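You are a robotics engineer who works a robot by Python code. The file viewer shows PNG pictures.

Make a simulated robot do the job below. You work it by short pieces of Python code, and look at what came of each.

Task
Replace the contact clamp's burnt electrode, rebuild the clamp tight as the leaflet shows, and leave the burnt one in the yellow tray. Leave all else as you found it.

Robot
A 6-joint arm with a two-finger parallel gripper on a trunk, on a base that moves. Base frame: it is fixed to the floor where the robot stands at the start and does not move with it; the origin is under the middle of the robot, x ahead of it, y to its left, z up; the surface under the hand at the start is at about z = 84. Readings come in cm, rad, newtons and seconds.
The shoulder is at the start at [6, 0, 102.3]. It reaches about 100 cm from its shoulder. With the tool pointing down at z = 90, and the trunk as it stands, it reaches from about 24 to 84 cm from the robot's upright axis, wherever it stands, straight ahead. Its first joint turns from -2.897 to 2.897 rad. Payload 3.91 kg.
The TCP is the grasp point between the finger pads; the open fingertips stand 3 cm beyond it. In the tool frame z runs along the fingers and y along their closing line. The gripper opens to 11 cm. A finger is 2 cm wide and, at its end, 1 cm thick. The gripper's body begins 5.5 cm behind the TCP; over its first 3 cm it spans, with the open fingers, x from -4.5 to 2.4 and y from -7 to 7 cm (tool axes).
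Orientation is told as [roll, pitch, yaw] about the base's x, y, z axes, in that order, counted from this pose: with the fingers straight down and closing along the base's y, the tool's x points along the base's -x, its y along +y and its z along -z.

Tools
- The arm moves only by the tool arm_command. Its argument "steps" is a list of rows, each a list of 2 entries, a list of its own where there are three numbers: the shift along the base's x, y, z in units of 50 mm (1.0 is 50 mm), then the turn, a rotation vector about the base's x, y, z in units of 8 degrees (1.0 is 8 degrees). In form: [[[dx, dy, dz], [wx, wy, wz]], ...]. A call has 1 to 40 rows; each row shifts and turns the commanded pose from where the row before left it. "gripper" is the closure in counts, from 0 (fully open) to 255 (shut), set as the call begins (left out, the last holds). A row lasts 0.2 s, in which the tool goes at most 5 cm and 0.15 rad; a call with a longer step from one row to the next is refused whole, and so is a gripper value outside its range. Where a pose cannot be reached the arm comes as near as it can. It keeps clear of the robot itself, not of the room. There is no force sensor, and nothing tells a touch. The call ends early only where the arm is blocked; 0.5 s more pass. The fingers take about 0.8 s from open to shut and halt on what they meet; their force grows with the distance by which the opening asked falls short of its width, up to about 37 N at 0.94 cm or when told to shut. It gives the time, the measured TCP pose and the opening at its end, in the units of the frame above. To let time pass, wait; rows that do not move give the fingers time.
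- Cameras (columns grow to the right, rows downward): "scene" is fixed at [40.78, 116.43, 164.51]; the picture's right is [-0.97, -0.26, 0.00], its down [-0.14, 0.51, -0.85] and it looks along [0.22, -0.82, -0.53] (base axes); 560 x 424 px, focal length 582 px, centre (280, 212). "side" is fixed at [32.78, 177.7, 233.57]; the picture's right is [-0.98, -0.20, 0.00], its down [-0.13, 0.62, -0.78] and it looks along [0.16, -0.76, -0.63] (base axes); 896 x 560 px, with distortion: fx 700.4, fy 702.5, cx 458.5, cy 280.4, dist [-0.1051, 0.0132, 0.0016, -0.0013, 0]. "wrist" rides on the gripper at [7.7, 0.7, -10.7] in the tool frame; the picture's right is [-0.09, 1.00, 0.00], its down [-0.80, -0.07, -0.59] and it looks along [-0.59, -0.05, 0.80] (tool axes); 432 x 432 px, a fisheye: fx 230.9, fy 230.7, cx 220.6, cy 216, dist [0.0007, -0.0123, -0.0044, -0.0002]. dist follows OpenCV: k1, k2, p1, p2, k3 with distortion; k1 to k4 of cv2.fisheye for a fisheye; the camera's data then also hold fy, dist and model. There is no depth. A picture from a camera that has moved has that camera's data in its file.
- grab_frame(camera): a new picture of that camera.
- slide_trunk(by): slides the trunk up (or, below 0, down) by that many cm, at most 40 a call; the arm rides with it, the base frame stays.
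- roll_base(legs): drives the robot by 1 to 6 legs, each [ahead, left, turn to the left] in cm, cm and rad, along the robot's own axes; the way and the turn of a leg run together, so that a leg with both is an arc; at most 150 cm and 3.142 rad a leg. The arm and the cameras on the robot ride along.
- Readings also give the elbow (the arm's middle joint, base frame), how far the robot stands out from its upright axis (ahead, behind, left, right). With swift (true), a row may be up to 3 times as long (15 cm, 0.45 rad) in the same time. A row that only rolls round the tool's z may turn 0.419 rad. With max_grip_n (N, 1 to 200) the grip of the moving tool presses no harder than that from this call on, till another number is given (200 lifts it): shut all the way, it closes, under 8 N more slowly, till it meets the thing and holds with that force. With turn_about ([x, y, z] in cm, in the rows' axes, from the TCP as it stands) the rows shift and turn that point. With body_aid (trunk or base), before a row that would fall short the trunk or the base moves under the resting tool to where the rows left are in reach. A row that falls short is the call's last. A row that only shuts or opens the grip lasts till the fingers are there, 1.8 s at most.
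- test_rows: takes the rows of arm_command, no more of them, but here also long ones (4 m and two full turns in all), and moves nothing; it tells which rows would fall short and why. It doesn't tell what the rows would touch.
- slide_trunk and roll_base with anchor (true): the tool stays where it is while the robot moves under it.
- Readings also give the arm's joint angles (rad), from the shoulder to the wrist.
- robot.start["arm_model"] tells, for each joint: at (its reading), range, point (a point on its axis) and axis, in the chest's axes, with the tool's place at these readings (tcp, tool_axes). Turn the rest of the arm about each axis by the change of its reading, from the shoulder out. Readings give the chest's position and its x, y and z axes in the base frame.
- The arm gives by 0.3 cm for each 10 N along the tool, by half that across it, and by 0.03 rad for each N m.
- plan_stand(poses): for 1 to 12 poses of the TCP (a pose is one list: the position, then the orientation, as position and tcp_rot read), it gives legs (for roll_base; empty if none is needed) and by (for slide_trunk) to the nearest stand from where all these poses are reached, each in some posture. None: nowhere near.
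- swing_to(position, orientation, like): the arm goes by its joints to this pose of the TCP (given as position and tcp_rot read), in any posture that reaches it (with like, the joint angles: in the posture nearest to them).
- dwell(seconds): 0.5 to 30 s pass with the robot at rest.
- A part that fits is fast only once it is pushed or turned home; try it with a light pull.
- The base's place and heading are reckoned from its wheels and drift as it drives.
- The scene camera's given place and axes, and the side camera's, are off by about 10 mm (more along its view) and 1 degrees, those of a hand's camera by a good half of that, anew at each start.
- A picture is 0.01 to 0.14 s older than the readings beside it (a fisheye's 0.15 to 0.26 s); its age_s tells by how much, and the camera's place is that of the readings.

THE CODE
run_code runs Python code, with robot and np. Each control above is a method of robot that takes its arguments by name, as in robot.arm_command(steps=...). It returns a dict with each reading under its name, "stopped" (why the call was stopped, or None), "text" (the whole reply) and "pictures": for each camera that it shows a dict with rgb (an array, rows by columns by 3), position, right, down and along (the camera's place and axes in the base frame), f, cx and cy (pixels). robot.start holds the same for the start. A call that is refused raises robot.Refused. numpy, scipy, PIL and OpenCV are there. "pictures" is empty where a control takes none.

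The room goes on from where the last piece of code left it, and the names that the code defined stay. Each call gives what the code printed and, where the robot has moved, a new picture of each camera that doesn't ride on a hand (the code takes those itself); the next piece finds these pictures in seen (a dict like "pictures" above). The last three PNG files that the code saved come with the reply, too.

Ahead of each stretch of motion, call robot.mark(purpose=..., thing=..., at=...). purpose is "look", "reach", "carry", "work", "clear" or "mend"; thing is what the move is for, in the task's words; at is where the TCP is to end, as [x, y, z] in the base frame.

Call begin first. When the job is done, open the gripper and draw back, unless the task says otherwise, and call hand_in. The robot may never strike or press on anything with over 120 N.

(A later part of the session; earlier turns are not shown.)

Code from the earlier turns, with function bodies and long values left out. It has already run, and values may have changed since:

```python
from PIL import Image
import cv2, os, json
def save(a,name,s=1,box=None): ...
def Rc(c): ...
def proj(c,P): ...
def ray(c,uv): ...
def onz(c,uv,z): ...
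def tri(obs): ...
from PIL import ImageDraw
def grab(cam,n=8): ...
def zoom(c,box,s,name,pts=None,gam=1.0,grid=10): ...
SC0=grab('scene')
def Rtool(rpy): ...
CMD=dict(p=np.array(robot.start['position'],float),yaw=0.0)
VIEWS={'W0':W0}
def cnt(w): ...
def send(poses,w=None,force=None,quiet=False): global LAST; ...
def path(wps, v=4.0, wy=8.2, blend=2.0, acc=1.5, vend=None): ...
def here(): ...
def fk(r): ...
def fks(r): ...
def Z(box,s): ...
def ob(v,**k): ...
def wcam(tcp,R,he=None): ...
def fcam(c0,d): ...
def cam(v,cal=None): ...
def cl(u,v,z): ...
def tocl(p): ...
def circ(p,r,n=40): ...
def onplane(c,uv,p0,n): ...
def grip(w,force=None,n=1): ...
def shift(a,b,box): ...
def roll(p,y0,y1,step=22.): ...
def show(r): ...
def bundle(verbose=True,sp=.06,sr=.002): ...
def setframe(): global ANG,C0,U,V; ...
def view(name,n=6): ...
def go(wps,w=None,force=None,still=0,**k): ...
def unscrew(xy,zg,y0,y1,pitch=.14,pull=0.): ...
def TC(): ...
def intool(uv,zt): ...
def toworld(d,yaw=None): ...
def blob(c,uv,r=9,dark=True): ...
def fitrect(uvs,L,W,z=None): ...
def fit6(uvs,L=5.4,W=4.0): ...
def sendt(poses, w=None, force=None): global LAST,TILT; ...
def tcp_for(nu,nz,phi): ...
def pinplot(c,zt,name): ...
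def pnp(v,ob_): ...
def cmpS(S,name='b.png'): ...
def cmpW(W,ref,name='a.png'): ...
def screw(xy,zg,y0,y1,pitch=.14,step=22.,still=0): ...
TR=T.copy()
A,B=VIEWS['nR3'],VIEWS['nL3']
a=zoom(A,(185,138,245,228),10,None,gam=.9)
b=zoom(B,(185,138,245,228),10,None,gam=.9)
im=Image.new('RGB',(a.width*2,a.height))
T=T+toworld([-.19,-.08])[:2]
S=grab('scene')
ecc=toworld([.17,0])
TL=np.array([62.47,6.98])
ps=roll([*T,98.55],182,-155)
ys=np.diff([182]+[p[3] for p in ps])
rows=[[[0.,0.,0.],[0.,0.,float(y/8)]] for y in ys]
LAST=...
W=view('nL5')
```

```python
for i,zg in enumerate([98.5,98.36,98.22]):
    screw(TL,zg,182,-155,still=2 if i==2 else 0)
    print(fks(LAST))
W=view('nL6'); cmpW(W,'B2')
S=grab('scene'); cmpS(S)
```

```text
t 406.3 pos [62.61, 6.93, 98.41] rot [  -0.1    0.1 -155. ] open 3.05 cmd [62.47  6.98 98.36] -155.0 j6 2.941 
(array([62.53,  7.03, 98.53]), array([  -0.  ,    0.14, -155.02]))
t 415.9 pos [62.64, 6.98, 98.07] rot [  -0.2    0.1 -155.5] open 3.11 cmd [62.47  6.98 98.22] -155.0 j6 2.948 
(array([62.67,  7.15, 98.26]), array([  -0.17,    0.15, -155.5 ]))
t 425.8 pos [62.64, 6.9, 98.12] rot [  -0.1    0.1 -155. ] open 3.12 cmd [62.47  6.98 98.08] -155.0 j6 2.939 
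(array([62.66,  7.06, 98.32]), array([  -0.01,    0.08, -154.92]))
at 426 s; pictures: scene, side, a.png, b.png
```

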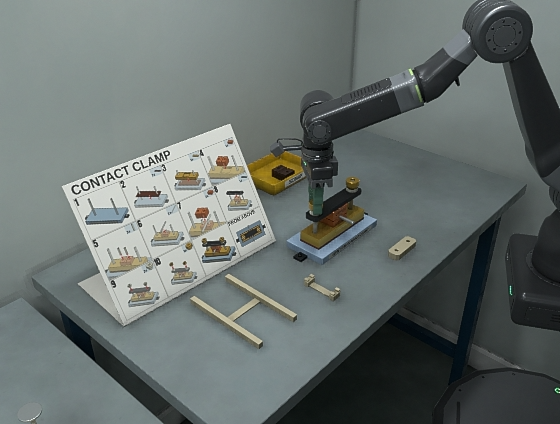

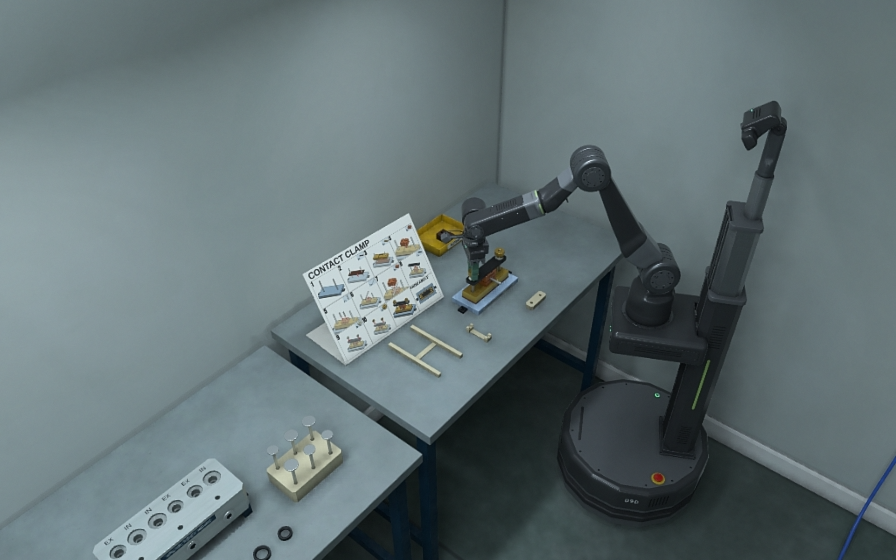

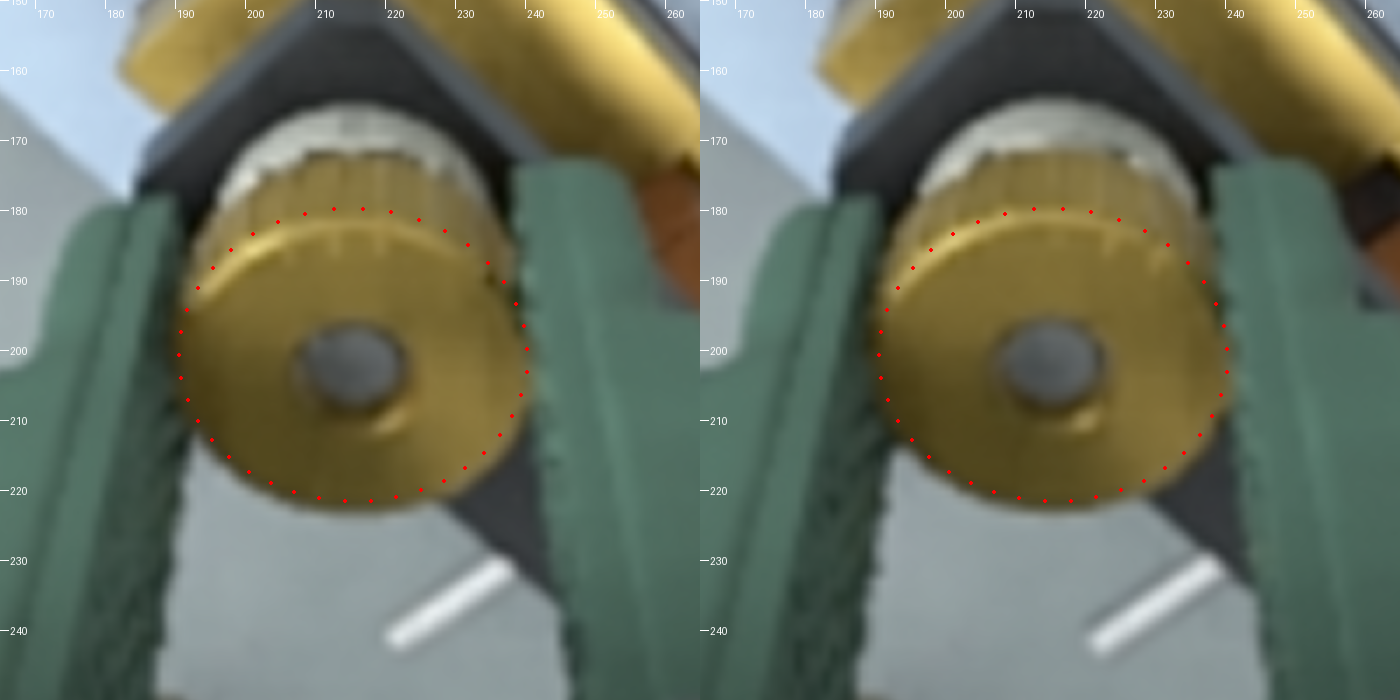

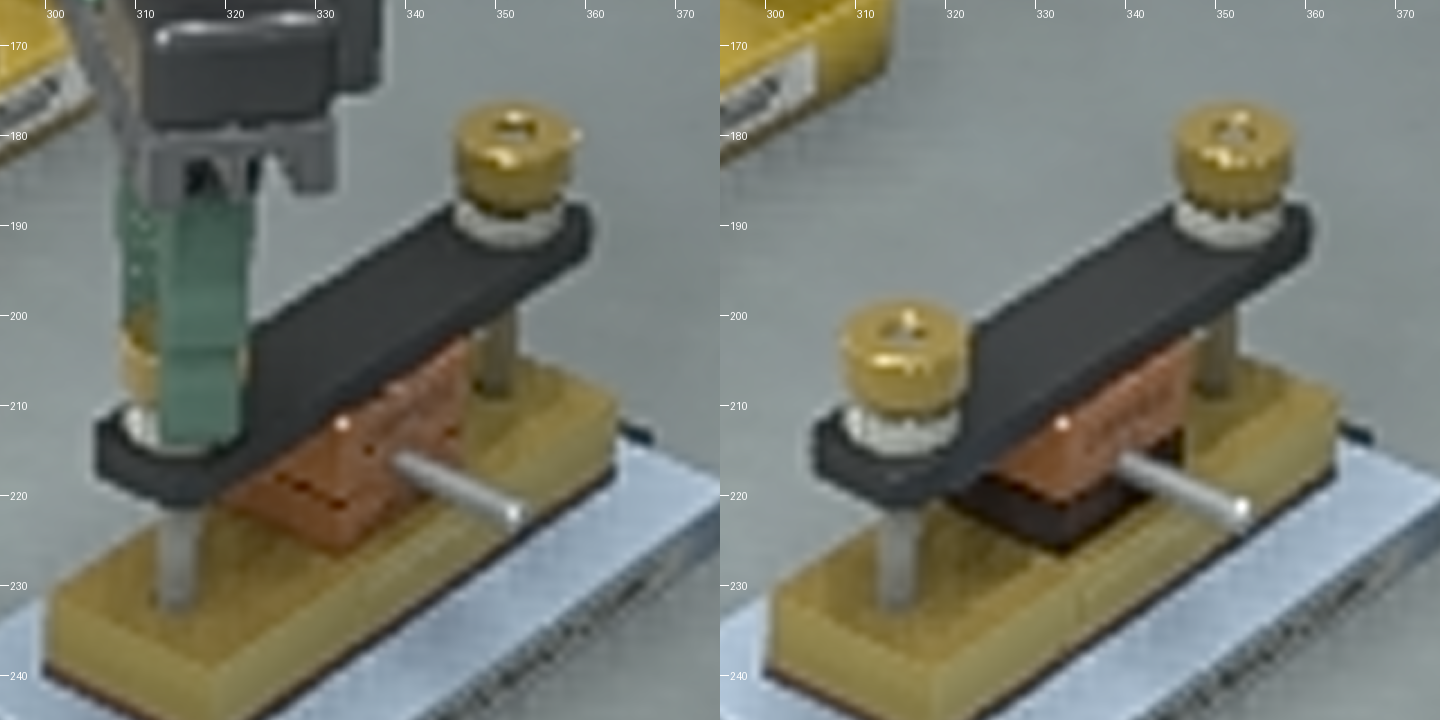

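```python
def lag(): return (np.degrees(LAST['tcp_rot'][2])-CMD['yaw']+180)%360-180
def tighten(xy,zg,y0,y1,seg=60,thr=.8,tag='t'):
    send([here()],4.2,quiet=True)
    send([[*xy,zg,CMD['yaw']]]+roll([*xy,zg],CMD['yaw'],y0),quiet=True)
    send([here()],0,quiet=True); print('gripped lag',round(lag(),2),LAST['opening'])
    return more(xy,zg,y1,seg,thr,tag)
def more(xy,zg,y1,seg=60,thr=.8,tag='t'):
    out=[]
    while CMD['yaw']>y1+1:
        y=max(y1,CMD['yaw']-seg)
        send(roll([*xy,zg],CMD['yaw'],y,15),quiet=True)
        view(f'{tag}{int(y)}',4); out.append(f'{tag}{int(y)}')
        print(y,'lag',round(lag(),2),LAST['position'],LAST['opening'],LAST['joint angles'][-1])
        if lag()>thr: break
    return out
out=tighten(TL,98.05,182,-155,tag='tL')
def strip(out,name='a.png'):
    ims=[zoom(VIEWS[k],(185,158,245,228),5,None,gam=.8) for k in out]
    im=Image.new('RGB',(ims[0].width*len(ims),ims[0].height))
    for i,a in enumerate(ims): im.paste(a,(i*a.width,0))
    im.save(name)
strip(out)
S=grab('scene'); cmpS(S)
```

```text
gripped lag -0.19 3.07
122.0 lag -0.25 [62.56, 6.84, 98.1] 3.07 -1.89
62.0 lag -0.12 [62.54, 6.84, 98.07] 3.07 -0.845
2.0 lag 0.01 [62.56, 7.02, 97.97] 3.07 0.201
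-58.0 lag 0.36 [62.58, 7.03, 97.95] 3.07 1.239
-118.0 lag 0.2 [62.58, 7.0, 98.02] 3.06 2.29
-155 lag 0.3 [62.63, 7.02, 98.03] 3.12 2.932
at 440 s; pictures: scene, side, a.png, b.png
```

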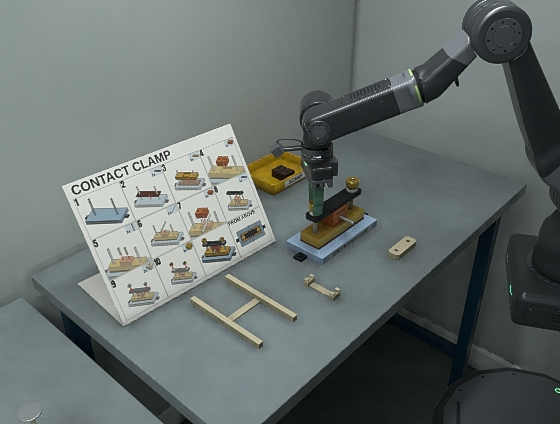

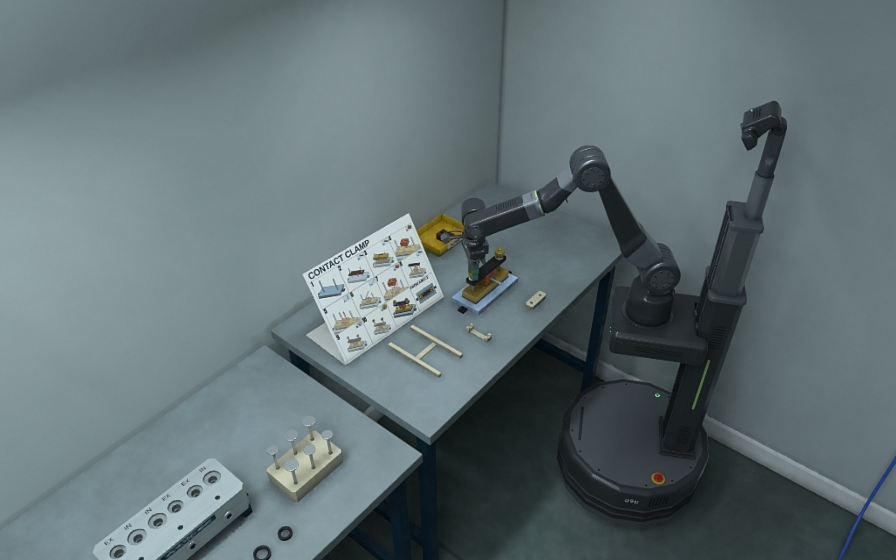

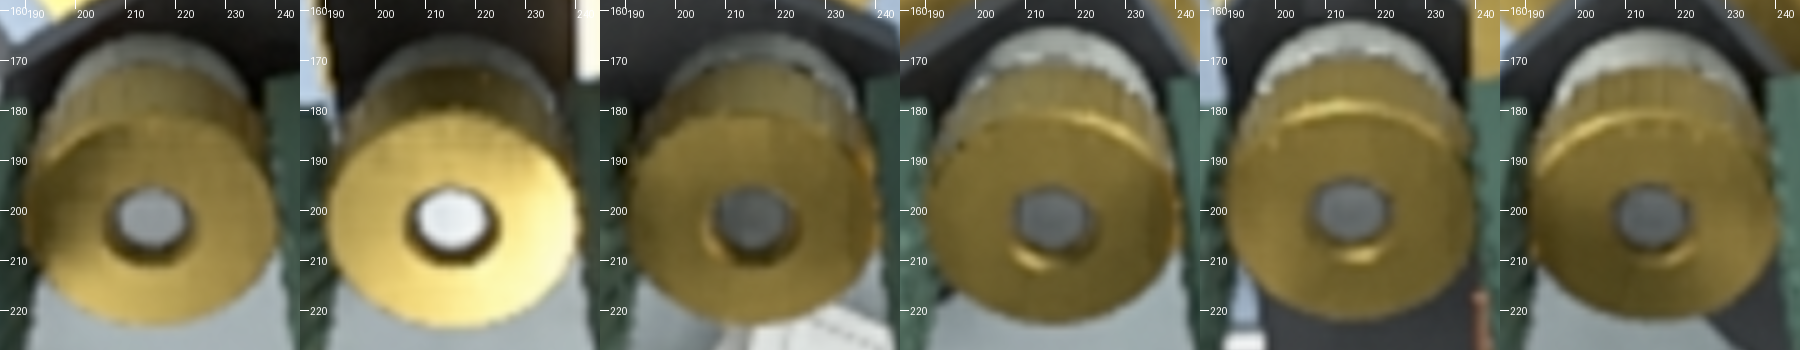

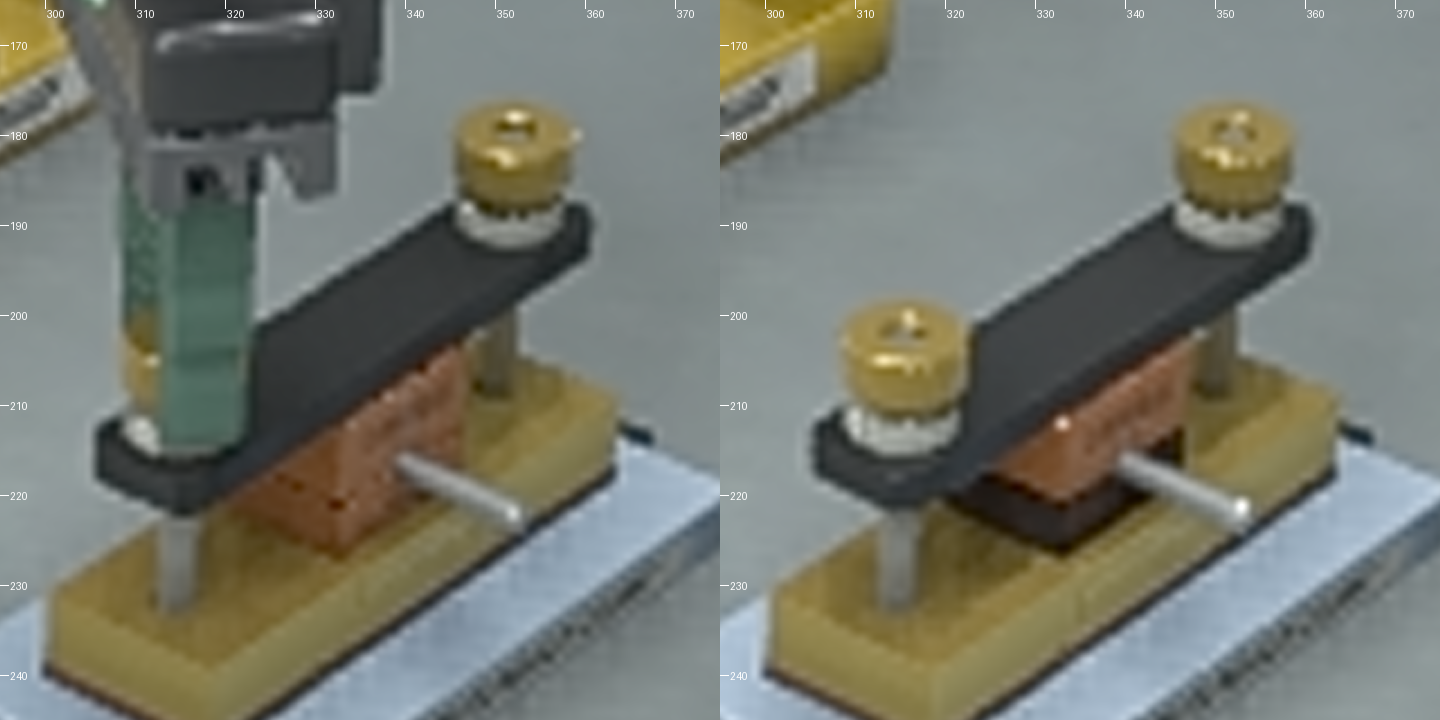

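```python
ks=['nL6','tL-155','B2']
view('tLe',16); ks=['nL6','tLe','B2']
ims=[zoom(VIEWS[k],(185,158,245,228),10,None,gam=.9) for k in ks]
im=Image.new('RGB',(ims[0].width*len(ims),ims[0].height))
for i,a in enumerate(ims): im.paste(a,(i*a.width,0))
im.save('a.png')
boxes={'stud':(206,194,224,208),'nut far rim':(200,216,226,227),'nut near rim':(200,174,228,188),'bush':(203,158,227,168),'rod':(218,226,242,247),'brass':(178,150,192,168)}
for k in ['nL5','nL6','tLe']:
    print(k,{n:shift(VIEWS['B2'],VIEWS[k],b) for n,b in boxes.items()})
for k in ['nR5','nR6']:
    print(k,{n:shift(VIEWS['W5'],VIEWS[k],b) for n,b in boxes.items() if n not in('rod','brass')})
for n,b in {'Rnut':(343,174,361,186),'Rbush':(343,187,362,196),'Lbar':(303,214,318,225),'rod':(341,215,357,226),'base':(297,228,312,244),'el':(326,218,340,229)}.items(): print(n,shift(SC0,S,b))
```

```text
nL5 {'stud': None, 'nut far rim': (array([ 0.  , -2.96]), 0.996), 'nut near rim': None, 'bush': (array([-0.26, -2.87]), 0.987), 'rod': (array([3.7 , 7.92]), 0.642), 'brass': (array([ 0.19, -4.54]), 0.97)}
nL6 {'stud': (array([0.14, 0.17]), 0.945), 'nut far rim': (array([0.18, 0.29]), 0.999), 'nut near rim': (array([-0.29,  1.27]), 0.935), 'bush': (array([-0.43,  0.86]), 0.988), 'rod': (array([-1.33,  0.11]), 0.989), 'brass': (array([0.53, 0.59]), 0.986)}
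tLe {'stud': (array([-0.96, -0.52]), 0.908), 'nut far rim': (array([-0.  , -0.98]), 0.998), 'nut near rim': (array([ 0.61, -0.43]), 0.944), 'bush': (array([-1.24, -0.22]), 0.99), 'rod': (array([-4.44, -0.57]), 0.983), 'brass': (array([ 0.23, -1.35]), 0.974)}
nR5 {'stud': (array([-0.06, -3.7 ]), 0.832), 'nut far rim': (array([ 0.08, -1.3 ]), 0.998), 'nut near rim': (array([ 0.58, -1.19]), 0.905), 'bush': (array([-0.26, -2.98]), 0.989)}
nR6 {'stud': (array([-1.05,  2.1 ]), 0.931), 'nut far rim': (array([0.09, 1.35]), 0.999), 'nut near rim': (array([0.54, 1.21]), 0.95), 'bush': (array([-0.01,  0.88]), 0.989)}
Rnut (array([-0.14, -0.13]), 0.978)
Rbush (array([-0.23, -0.05]), 0.959)
Lbar (array([-0.08,  0.15]), 0.932)
rod (array([-0.54, -0.09]), 0.944)
base (array([-0.14, -0.08]), 0.991)
el (array([0.78, 0.68]), 0.911)
at 440 s; pictures: a.png
```

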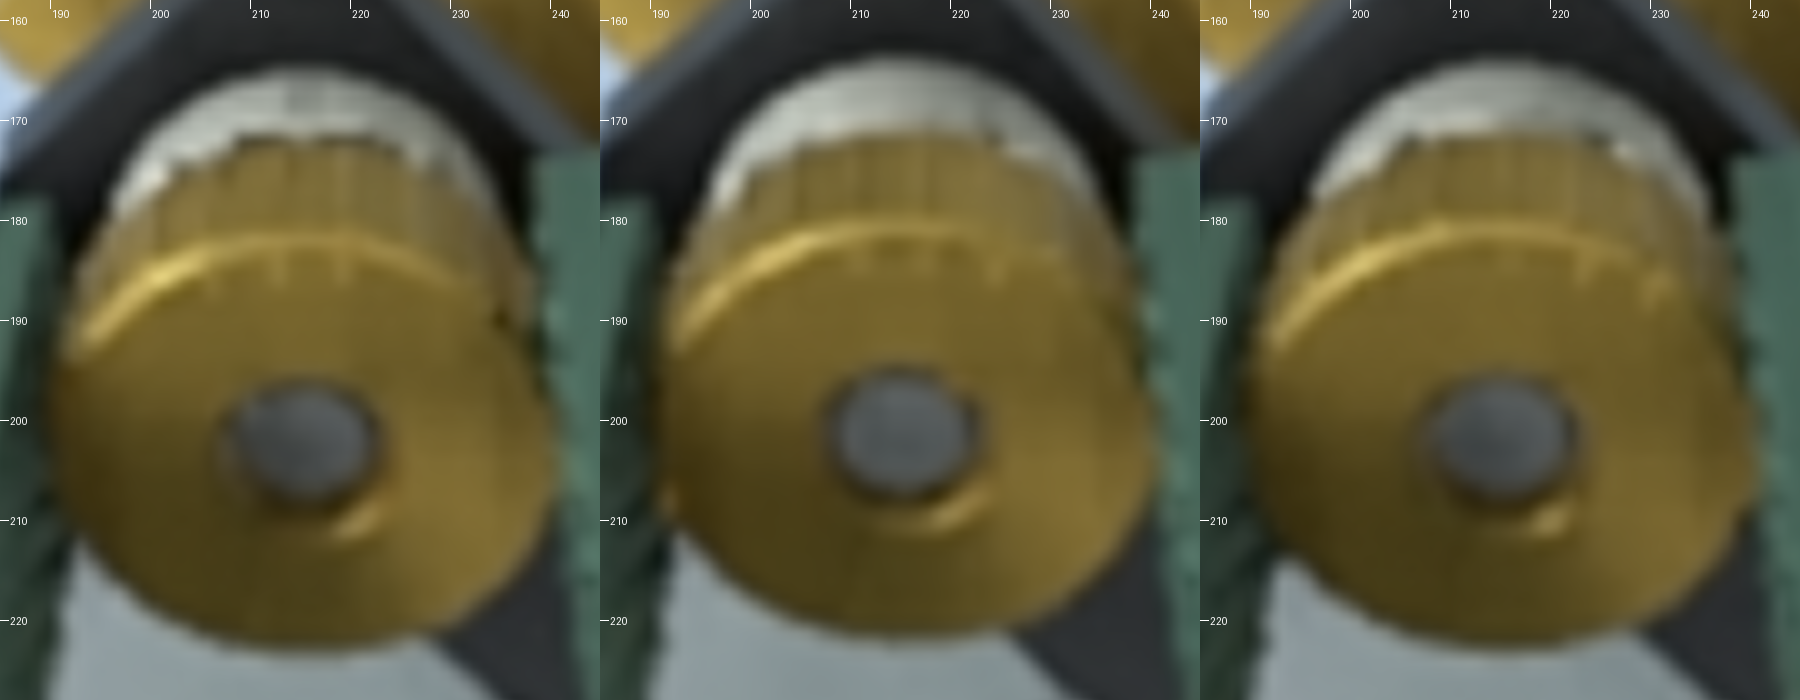

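```python
S=grab('scene',24)
def pair(A,B,box,s,name,gam=.8):
    a=zoom(A,box,s,None,gam=gam); b=zoom(B,box,s,None,gam=gam)
    im=Image.new('RGB',(a.width*2,a.height)); im.paste(a,(0,0)); im.paste(b,(a.width,0)); im.save(name)
pair(S,SC0,(280,170,385,270),8,'a.png')
pair(VIEWS['tLe'],VIEWS['nL6'],(110,60,340,270),4,'b.png')
for n,b in {'baseL':(283,234,298,250),'baseF':(312,250,335,266),'baseR':(366,212,382,232),'stopL':(290,250,310,264),'leaflet':(200,150,240,180),'holder':(385,232,420,262),'tray':(270,150,318,170)}.items(): print(n,shift(SC0,S,b))
```

```text
baseL (array([-0.32,  0.19]), 0.987)
baseF (array([-0.05,  0.19]), 0.992)
baseR (array([ 0.04, -0.01]), 0.997)
stopL (array([-0.13,  0.23]), 0.989)
leaflet (array([ 0.  , -0.05]), 0.995)
holder (array([-0.06,  0.07]), 0.997)
tray (array([-1.78, -3.89]), 0.395)
at 440 s; pictures: a.png, b.png
```

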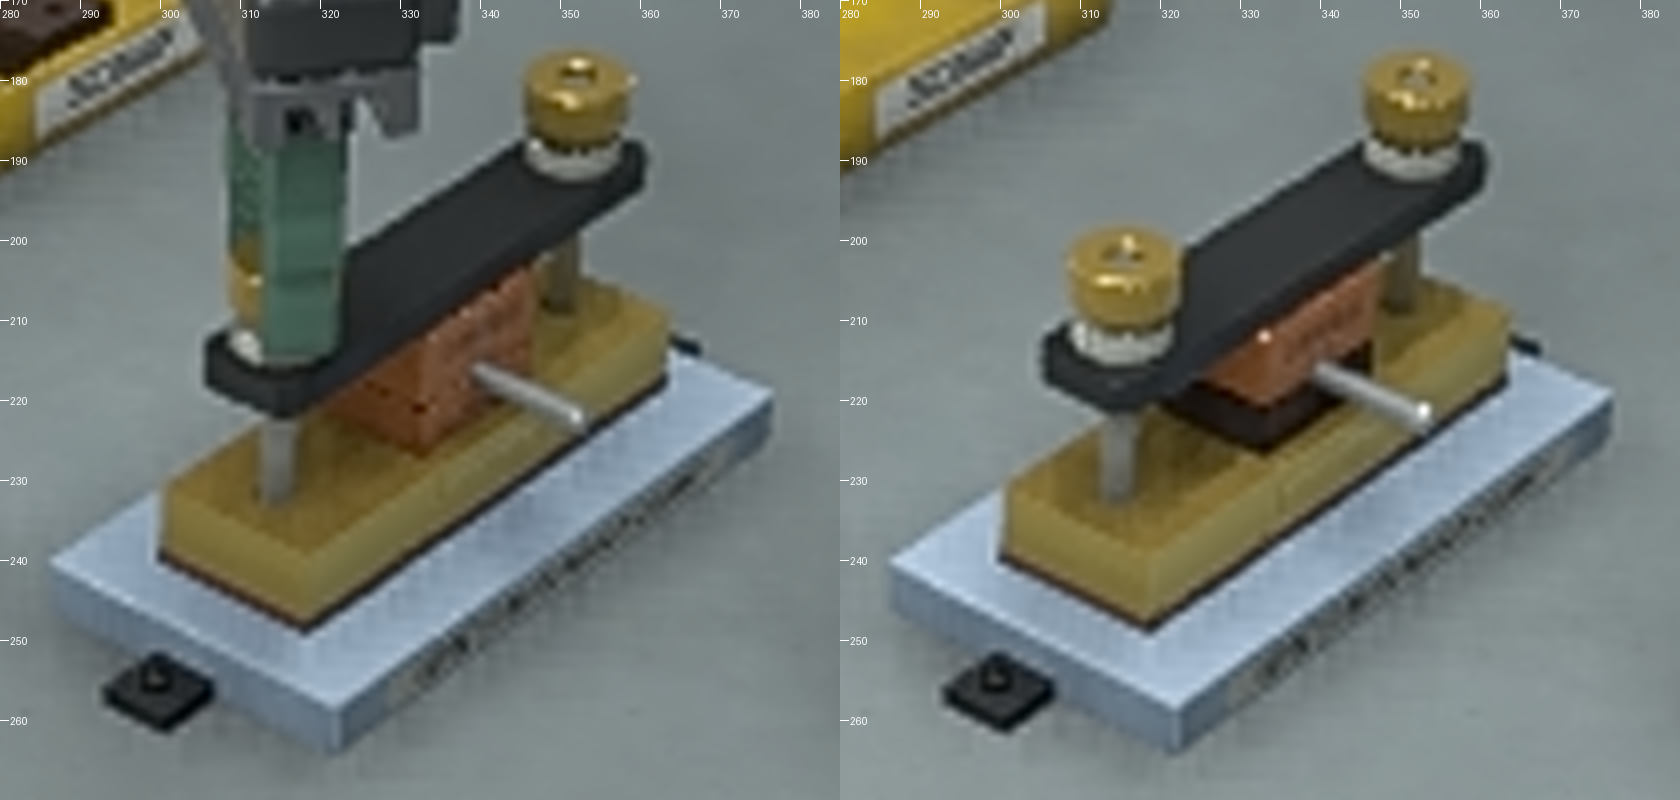

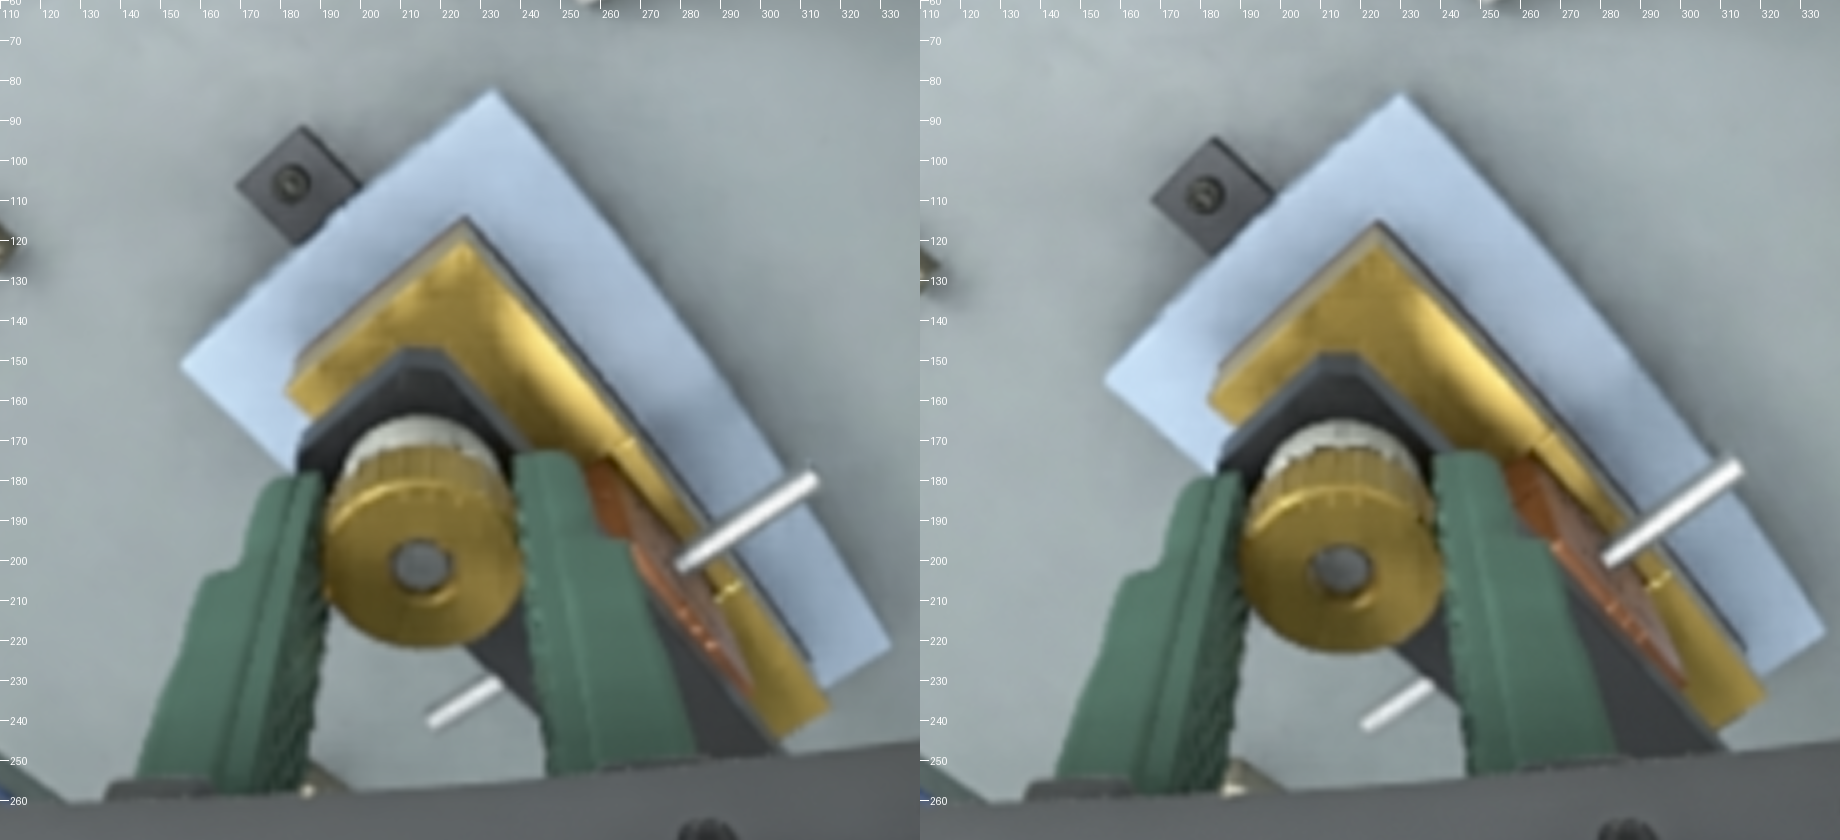

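```python
from scipy import ndimage as ndi
def twist(name,dbg=None):
    v=VIEWS[name]; p=v['cmd']; R=Rtool(np.radians([0,0,p[3]]))
    n=500; s=.08
    g=(np.arange(n)-n/2)*s
    Uv=np.array([np.cos(np.radians(62.8)),np.sin(np.radians(62.8))]); Vv=np.array([-Uv[1],Uv[0]])
    uu,vv=np.meshgrid(g,g)
    Pw=np.c_[59.32+uu.ravel()*Uv[0]+vv.ravel()*Vv[0],.75+uu.ravel()*Uv[1]+vv.ravel()*Vv[1],np.full(n*n,86.)]
    Pt=(Pw-p[:3])@R
    uv=proj(TC(),Pt).astype(np.float32).reshape(n,n,2)
    im=cv2.remap(v['rgb'].astype(np.float32),uv[...,0],uv[...,1],cv2.INTER_CUBIC)
    x,y=uv[...,0],uv[...,1]
    ok=(y<238)&(np.hypot(x-220,y-216)<205)&~((y>160)&(x>145)&(x<282))&(abs(uu)<14.5)&(abs(vv)<8)
    gr=im[...,2]-im[...,0]+.5*im.mean(2)
    gx=ndi.gaussian_filter(gr,2.5,order=(0,1)); gy=ndi.gaussian_filter(gr,2.5,order=(1,0))
    J=[ndi.gaussian_filter(a*ok,5) for a in (gx*gx,gx*gy,gy*gy)]
    th=.5*np.degrees(np.arctan2(2*J[1],J[0]-J[2])); m=np.hypot(2*J[1],J[0]-J[2]); coh=m/(J[0]+J[2]+1e-6)
    th=(th+45)%90-45; w=np.sqrt(m)*(coh>.97)*ndi.binary_erosion(ok,iterations=6)*(abs(th)<8)
    o=np.argsort(th.ravel()); cw=np.cumsum(w.ravel()[o])
    if dbg: Image.fromarray(np.clip(im*(.4+.6*ok[...,None]),0,255).astype(np.uint8)).save(dbg)
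    return round(-float(th.ravel()[o][np.searchsorted(cw,cw[-1]/2)]),2)
for k in ['B2','nL4','nL5','nL6']+out+['tLe','W5','nR4','nR5','nR6','now']: print(k,VIEWS[k]['cmd'][3],twist(k))
twist('tLe','a.png')
```

```text
B2 -155.0 0.01
nL4 182.0 -0.77
nL5 -155.0 5.1
nL6 -155.0 0.37
tL122 122.0 3.81
tL62 62.0 1.68
tL2 2.0 1.26
tL-58 -58.0 2.61
tL-118 -118.0 2.61
tL-155 -155.0 2.82
tLe -155.0 2.85
W5 -169.0 0.04
nR4 170.0 -0.45
nR5 -169.0 0.23
nR6 -169.0 -0.21
now 62.8 -0.4
at 440 s; pictures: a.png
```

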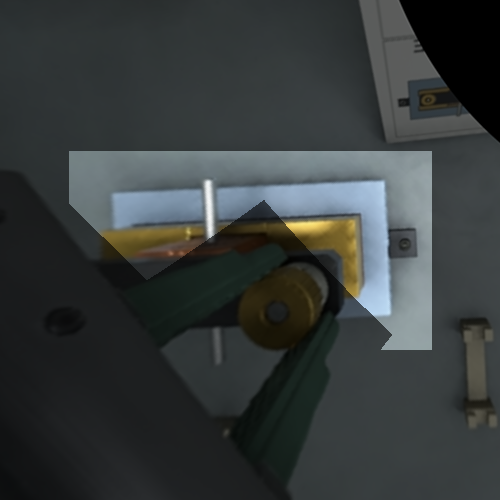

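```python
send([here()]*3)
view('tLf',12); print(twist('tLf'),lag())
ks=['nL6','tLf','B2']
ims=[zoom(VIEWS[k],(185,158,245,228),10,None,gam=.9) for k in ks]
im=Image.new('RGB',(ims[0].width*len(ims),ims[0].height))
for i,a in enumerate(ims): im.paste(a,(i*a.width,0))
im.save('a.png')
for k in ['nL6','tLf']:
    print(k,{n:shift(VIEWS['B2'],VIEWS[k],b) for n,b in boxes.items()})
```

```text
t 440.2 pos [62.63, 7.02, 98.03] rot [  -0.2   -0.3 -154.8] open 3.06 cmd [62.47  6.98 98.05] -155.0 j6 2.934 
0.23 0.24409953516465066
nL6 {'stud': (array([0.14, 0.17]), 0.945), 'nut far rim': (array([0.18, 0.29]), 0.999), 'nut near rim': (array([-0.29,  1.27]), 0.935), 'bush': (array([-0.43,  0.86]), 0.988), 'rod': (array([-1.33,  0.11]), 0.989), 'brass': (array([0.53, 0.59]), 0.986)}
tLf {'stud': (array([-0.61, -0.63]), 0.918), 'nut far rim': (array([ 0.05, -0.74]), 0.998), 'nut near rim': (array([ 0.68, -0.47]), 0.962), 'bush': (array([-1.26,  0.08]), 0.991), 'rod': (array([-1.48, -0.46]), 0.988), 'brass': (array([ 0.33, -0.23]), 0.99)}
at 440 s; pictures: scene, side, a.png
```

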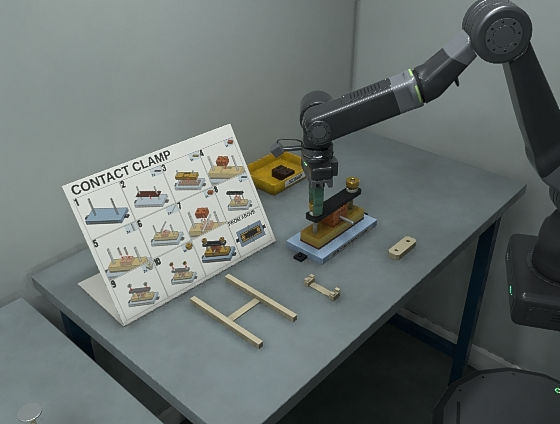

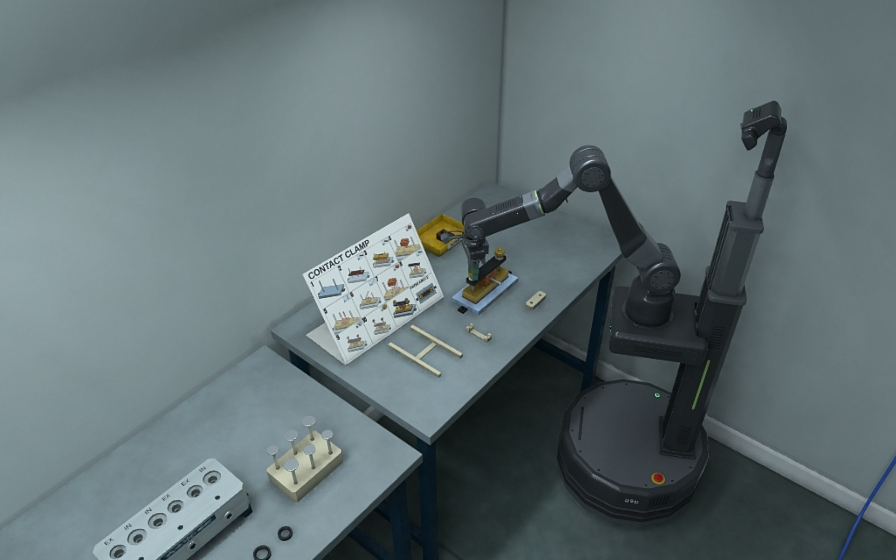

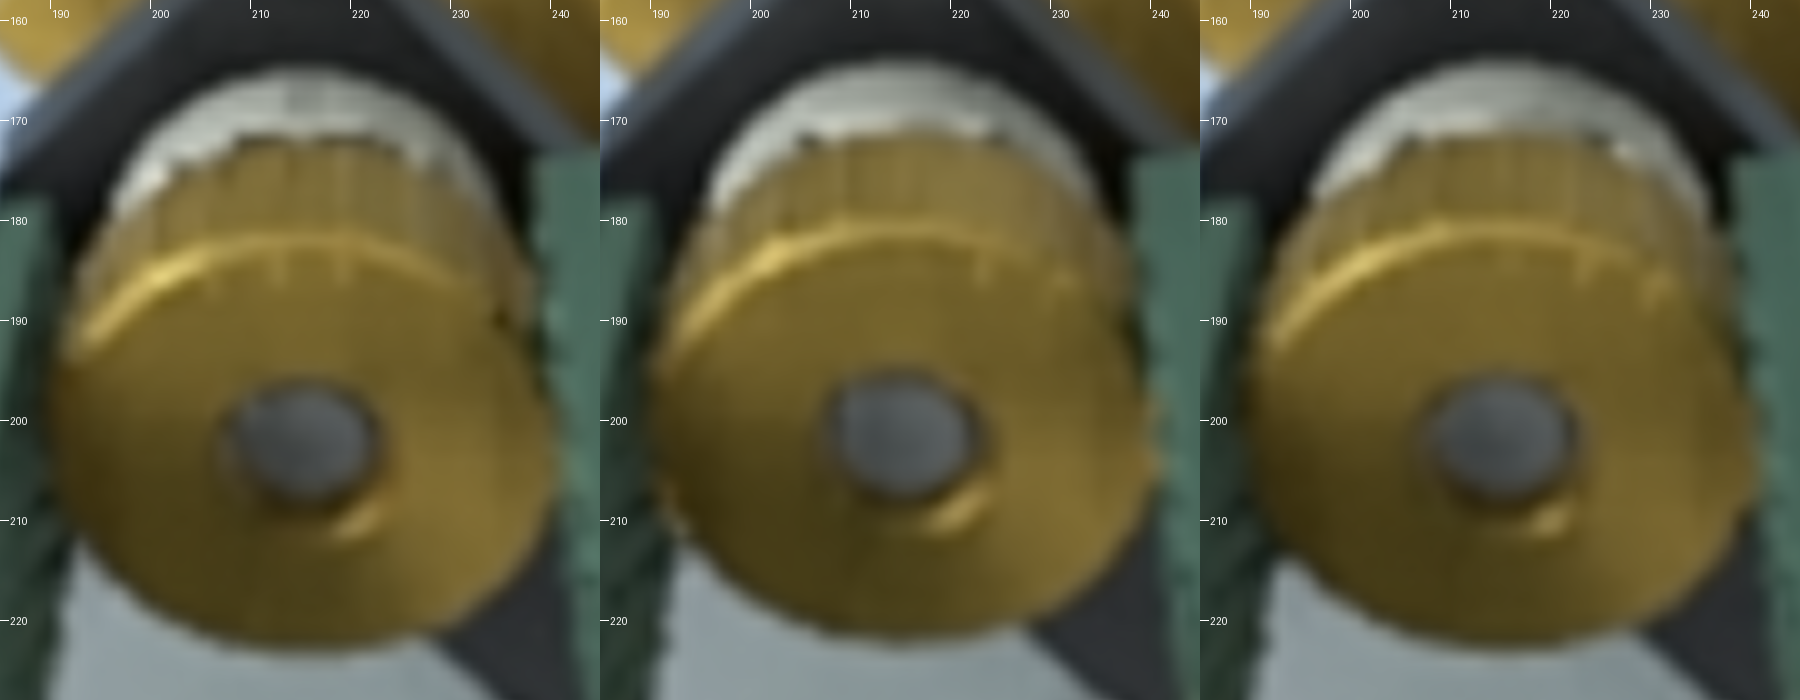

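```python
def band(name,z0=1.55,z1=2.3):
    v=VIEWS[name]; g=v['rgb'].mean(2).astype(np.float32)
    an=np.radians(np.arange(-55,55.01,.25)); zs=np.linspace(z0,z1,12)
    P=np.array([[1.53*np.cos(a),1.53*np.sin(a),z] for z in zs for a in an])
    uv=proj(TC(),P).astype(np.float32).reshape(len(zs),len(an),2)
    b=cv2.remap(g,uv[...,0],uv[...,1],cv2.INTER_CUBIC).mean(0)
    return b-ndi.gaussian_filter1d(b,30)
def bshift(a,b):
    A,B=band(a),band(b); r=[(np.corrcoef(A[60:-60],np.roll(B,-k)[60:-60])[0,1],k*.25) for k in range(-30,31)]
    return max(r)
print('tLe->tLf',bshift('tLe','tLf')); print('B2->tLf',bshift('B2','tLf')); print('nL4->nL5',bshift('nL4','nL5'),'nR4->nR5',bshift('nR4','nR5'))
print([ (a,b,bshift(a,b)) for a,b in zip(out[:-1],out[1:])])
im=Image.new('RGB',(900,700),'white'); d=ImageDraw.Draw(im)
for i,k in enumerate(out+['tLf','B2']):
    b=band(k); d.line([(x*2,50+i*85-b[x]*5) for x in range(len(b))],fill='black'); d.text((2,20+i*85),k,fill='red')
for x in range(0,900,80): d.line([(x,0),(x,700)],fill='lightblue')
im.save('a.png')
```

```text
tLe->tLf (np.float64(0.9300505003631031), -2.75)
B2->tLf (np.float64(0.8397127026756567), 2.25)
nL4->nL5 (np.float64(0.5647774746093228), 0.0) nR4->nR5 (np.float64(0.7468622676617944), -1.0)
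[('tL122', 'tL62', (np.float64(0.31682277259937347), -0.5)), ('tL62', 'tL2', (np.float64(0.13305295749672583), -7.5)), ('tL2', 'tL-58', (np.float64(0.5241665492134384), 0.25)), ('tL-58', 'tL-118', (np.float64(0.2606379352298956), -7.5)), ('tL-118', 'tL-155', (np.float64(0.4893844052043446), -7.25))]
at 440 s; pictures: a.png
```

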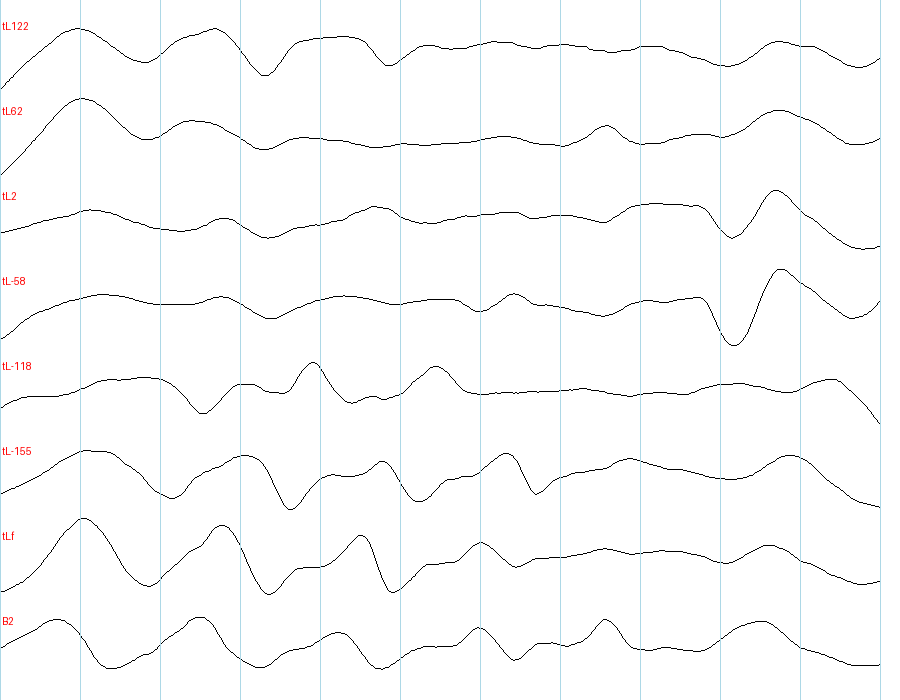

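```python
robot.mark(purpose='clear',thing='brass knurled nut',at=[*TL,101.5])
grip(4.6)
robot.mark(purpose='reach',thing='brass knurled nut',at=[*TR,98.05])
go([[*TL,101.8,-110],[*TR,101.8,125],[*TR,98.05,170]],w=4.6,blend=1.5)
robot.mark(purpose='work',thing='brass knurled nut',at=[*TR,98.0])
grip(0)
view('tR0',8)
send(roll([*TR,98.05],170,-150,16)); view('tRa',12)
send([here()]*3); view('tRb',12)
print(twist('tRa'),twist('tRb'),bshift('tRa','tRb'))
ks=['tR0','tRa','tRb']
ims=[zoom(VIEWS[k],(185,158,245,228),10,None,gam=.9) for k in ks]
im=Image.new('RGB',(ims[0].width*len(ims),ims[0].height))
for i,a in enumerate(ims): im.paste(a,(i*a.width,0))
im.save('a.png')
S=grab('scene',16); cmpS(S)
```

```text
t 441.0 pos [62.6, 6.76, 98.12] rot [  -0.2    0.2 -155.2] open 4.55 cmd [62.47  6.98 98.05] -155.0 j6 2.943 
t 450.7 pos [56.29, -5.7, 98.01] rot [  0.1  -0.2 169.8] open 4.55 cmd [56.15 -5.47 98.05] 170.0 j6 -2.948 
t 451.7 pos [56.27, -5.49, 97.93] rot [ -0.2  -0.1 169.9] open 3.1 cmd [56.15 -5.47 98.05] 170.0 j6 -2.948 
t 456.4 pos [56.07, -5.56, 98.06] rot [  -0.3    0.  -149.9] open 3.11 cmd [56.15 -5.47 98.05] -150.0 j6 2.628 
t 457.1 pos [56.07, -5.56, 98.06] rot [  -0.5    0.  -150. ] open 3.1 cmd [56.15 -5.47 98.05] -150.0 j6 2.628 
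1.16 0.24 (np.float64(0.5807015921620541), -1.25)
at 457 s; pictures: scene, side, a.png, b.png
```

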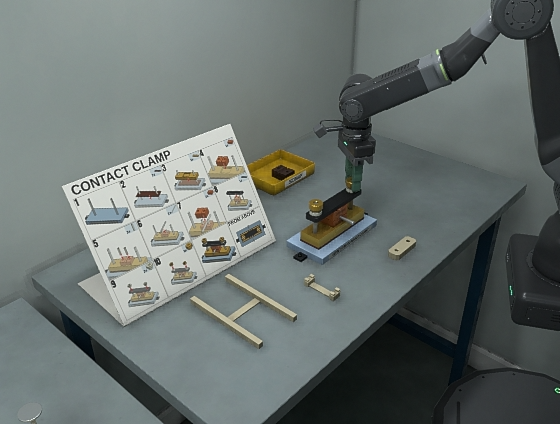

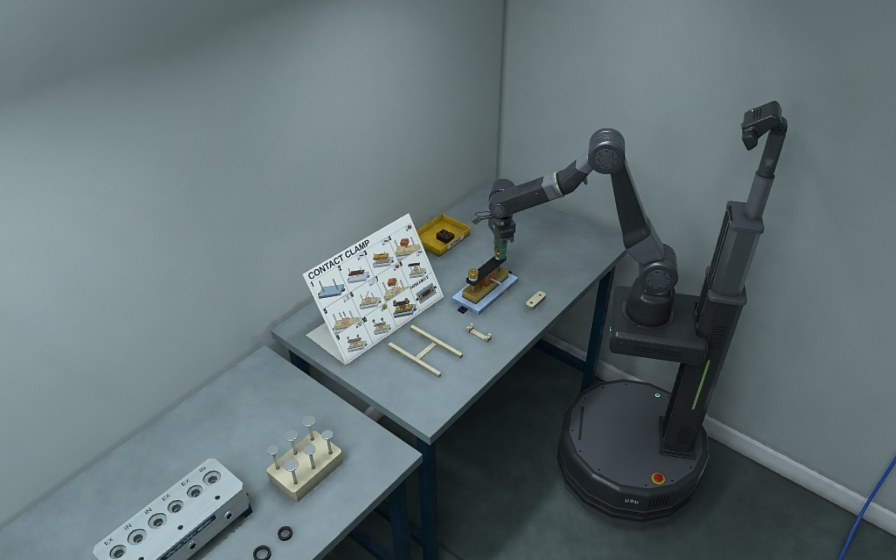

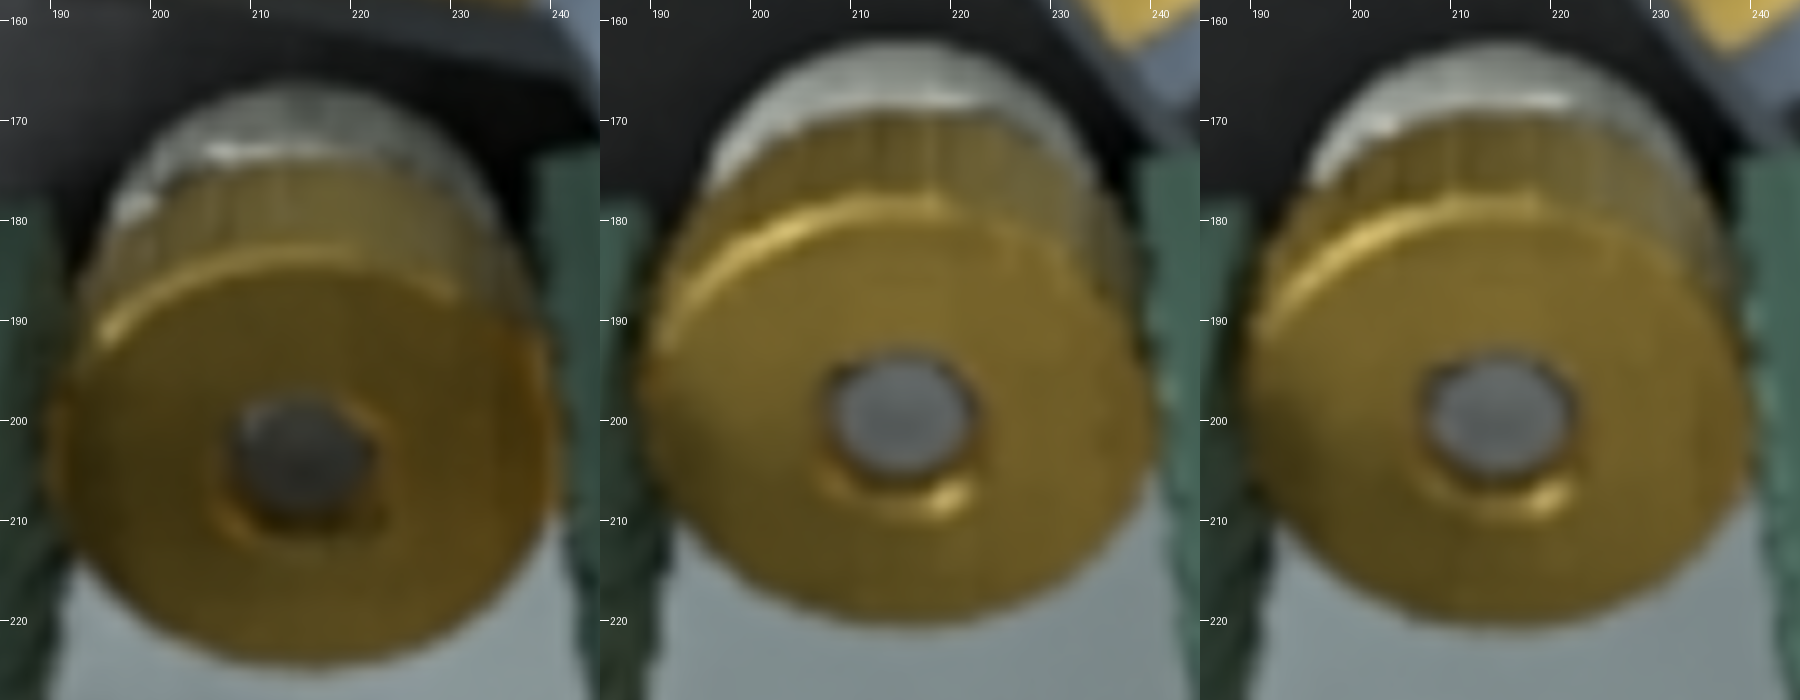

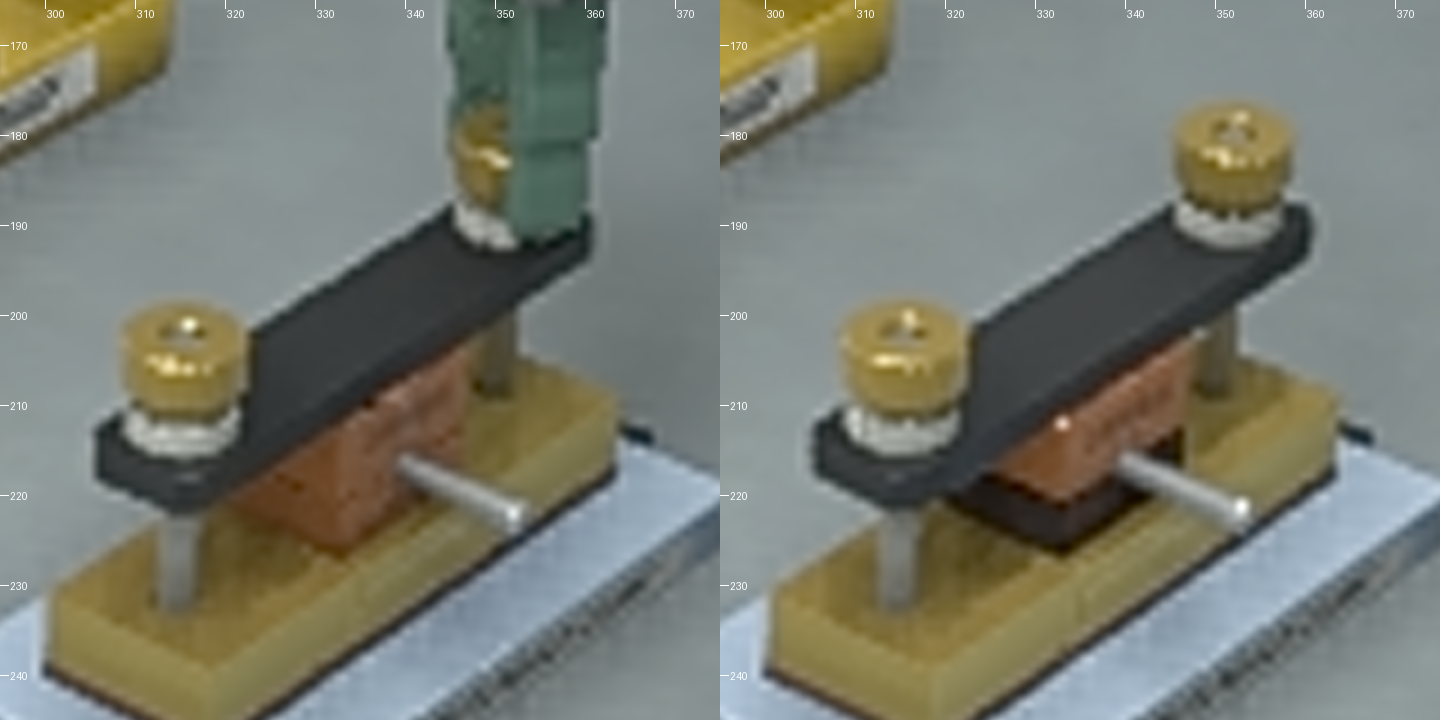

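```python
send([[*TR,98.05,-156]]+[[*TR,98.05,-156]]*3); view('tRc',16)
print(twist('tRc'))
def band(name,z0=1.55,z1=2.3,cx=0.):
    v=VIEWS[name]; g=v['rgb'].mean(2).astype(np.float32)
    an=np.radians(np.arange(-55,55.01,.25)); zs=np.linspace(z0,z1,12)
    P=np.array([[.17+1.53*np.cos(a),1.53*np.sin(a),z] for z in zs for a in an])
    uv=proj(TC(),P).astype(np.float32).reshape(len(zs),len(an),2)
    b=cv2.remap(g,uv[...,0],uv[...,1],cv2.INTER_CUBIC).mean(0)
    return b-ndi.gaussian_filter1d(b,30)
print(bshift('tRa','tRb'),bshift('tRb','tRc'))
ks=['tRb','tRc','W5']
ims=[zoom(VIEWS[k],(185,158,245,228),10,None,gam=.9) for k in ks]
im=Image.new('RGB',(ims[0].width*len(ims),ims[0].height))
for i,a in enumerate(ims): im.paste(a,(i*a.width,0))
im.save('a.png')
im=Image.new('RGB',(900,300),'white'); d=ImageDraw.Draw(im)
for i,k in enumerate(['tRa','tRb','tRc']):
    b=band(k); d.line([(x*2,50+i*85-b[x]*7) for x in range(len(b))],fill='black'); d.text((2,20+i*85),k,fill='red')
for x in range(0,900,80): d.line([(x,0),(x,700)],fill='lightblue')
im.save('b.png')
```

```text
t 458.0 pos [56.06, -5.55, 98.07] rot [  -0.4    0.1 -156.2] open 3.05 cmd [56.15 -5.47 98.05] -156.0 j6 2.738 
-0.07
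(np.float64(0.7589520328576153), -1.75) (np.float64(0.9174246023771856), -6.5)
at 458 s; pictures: scene, side, a.png, b.png
```

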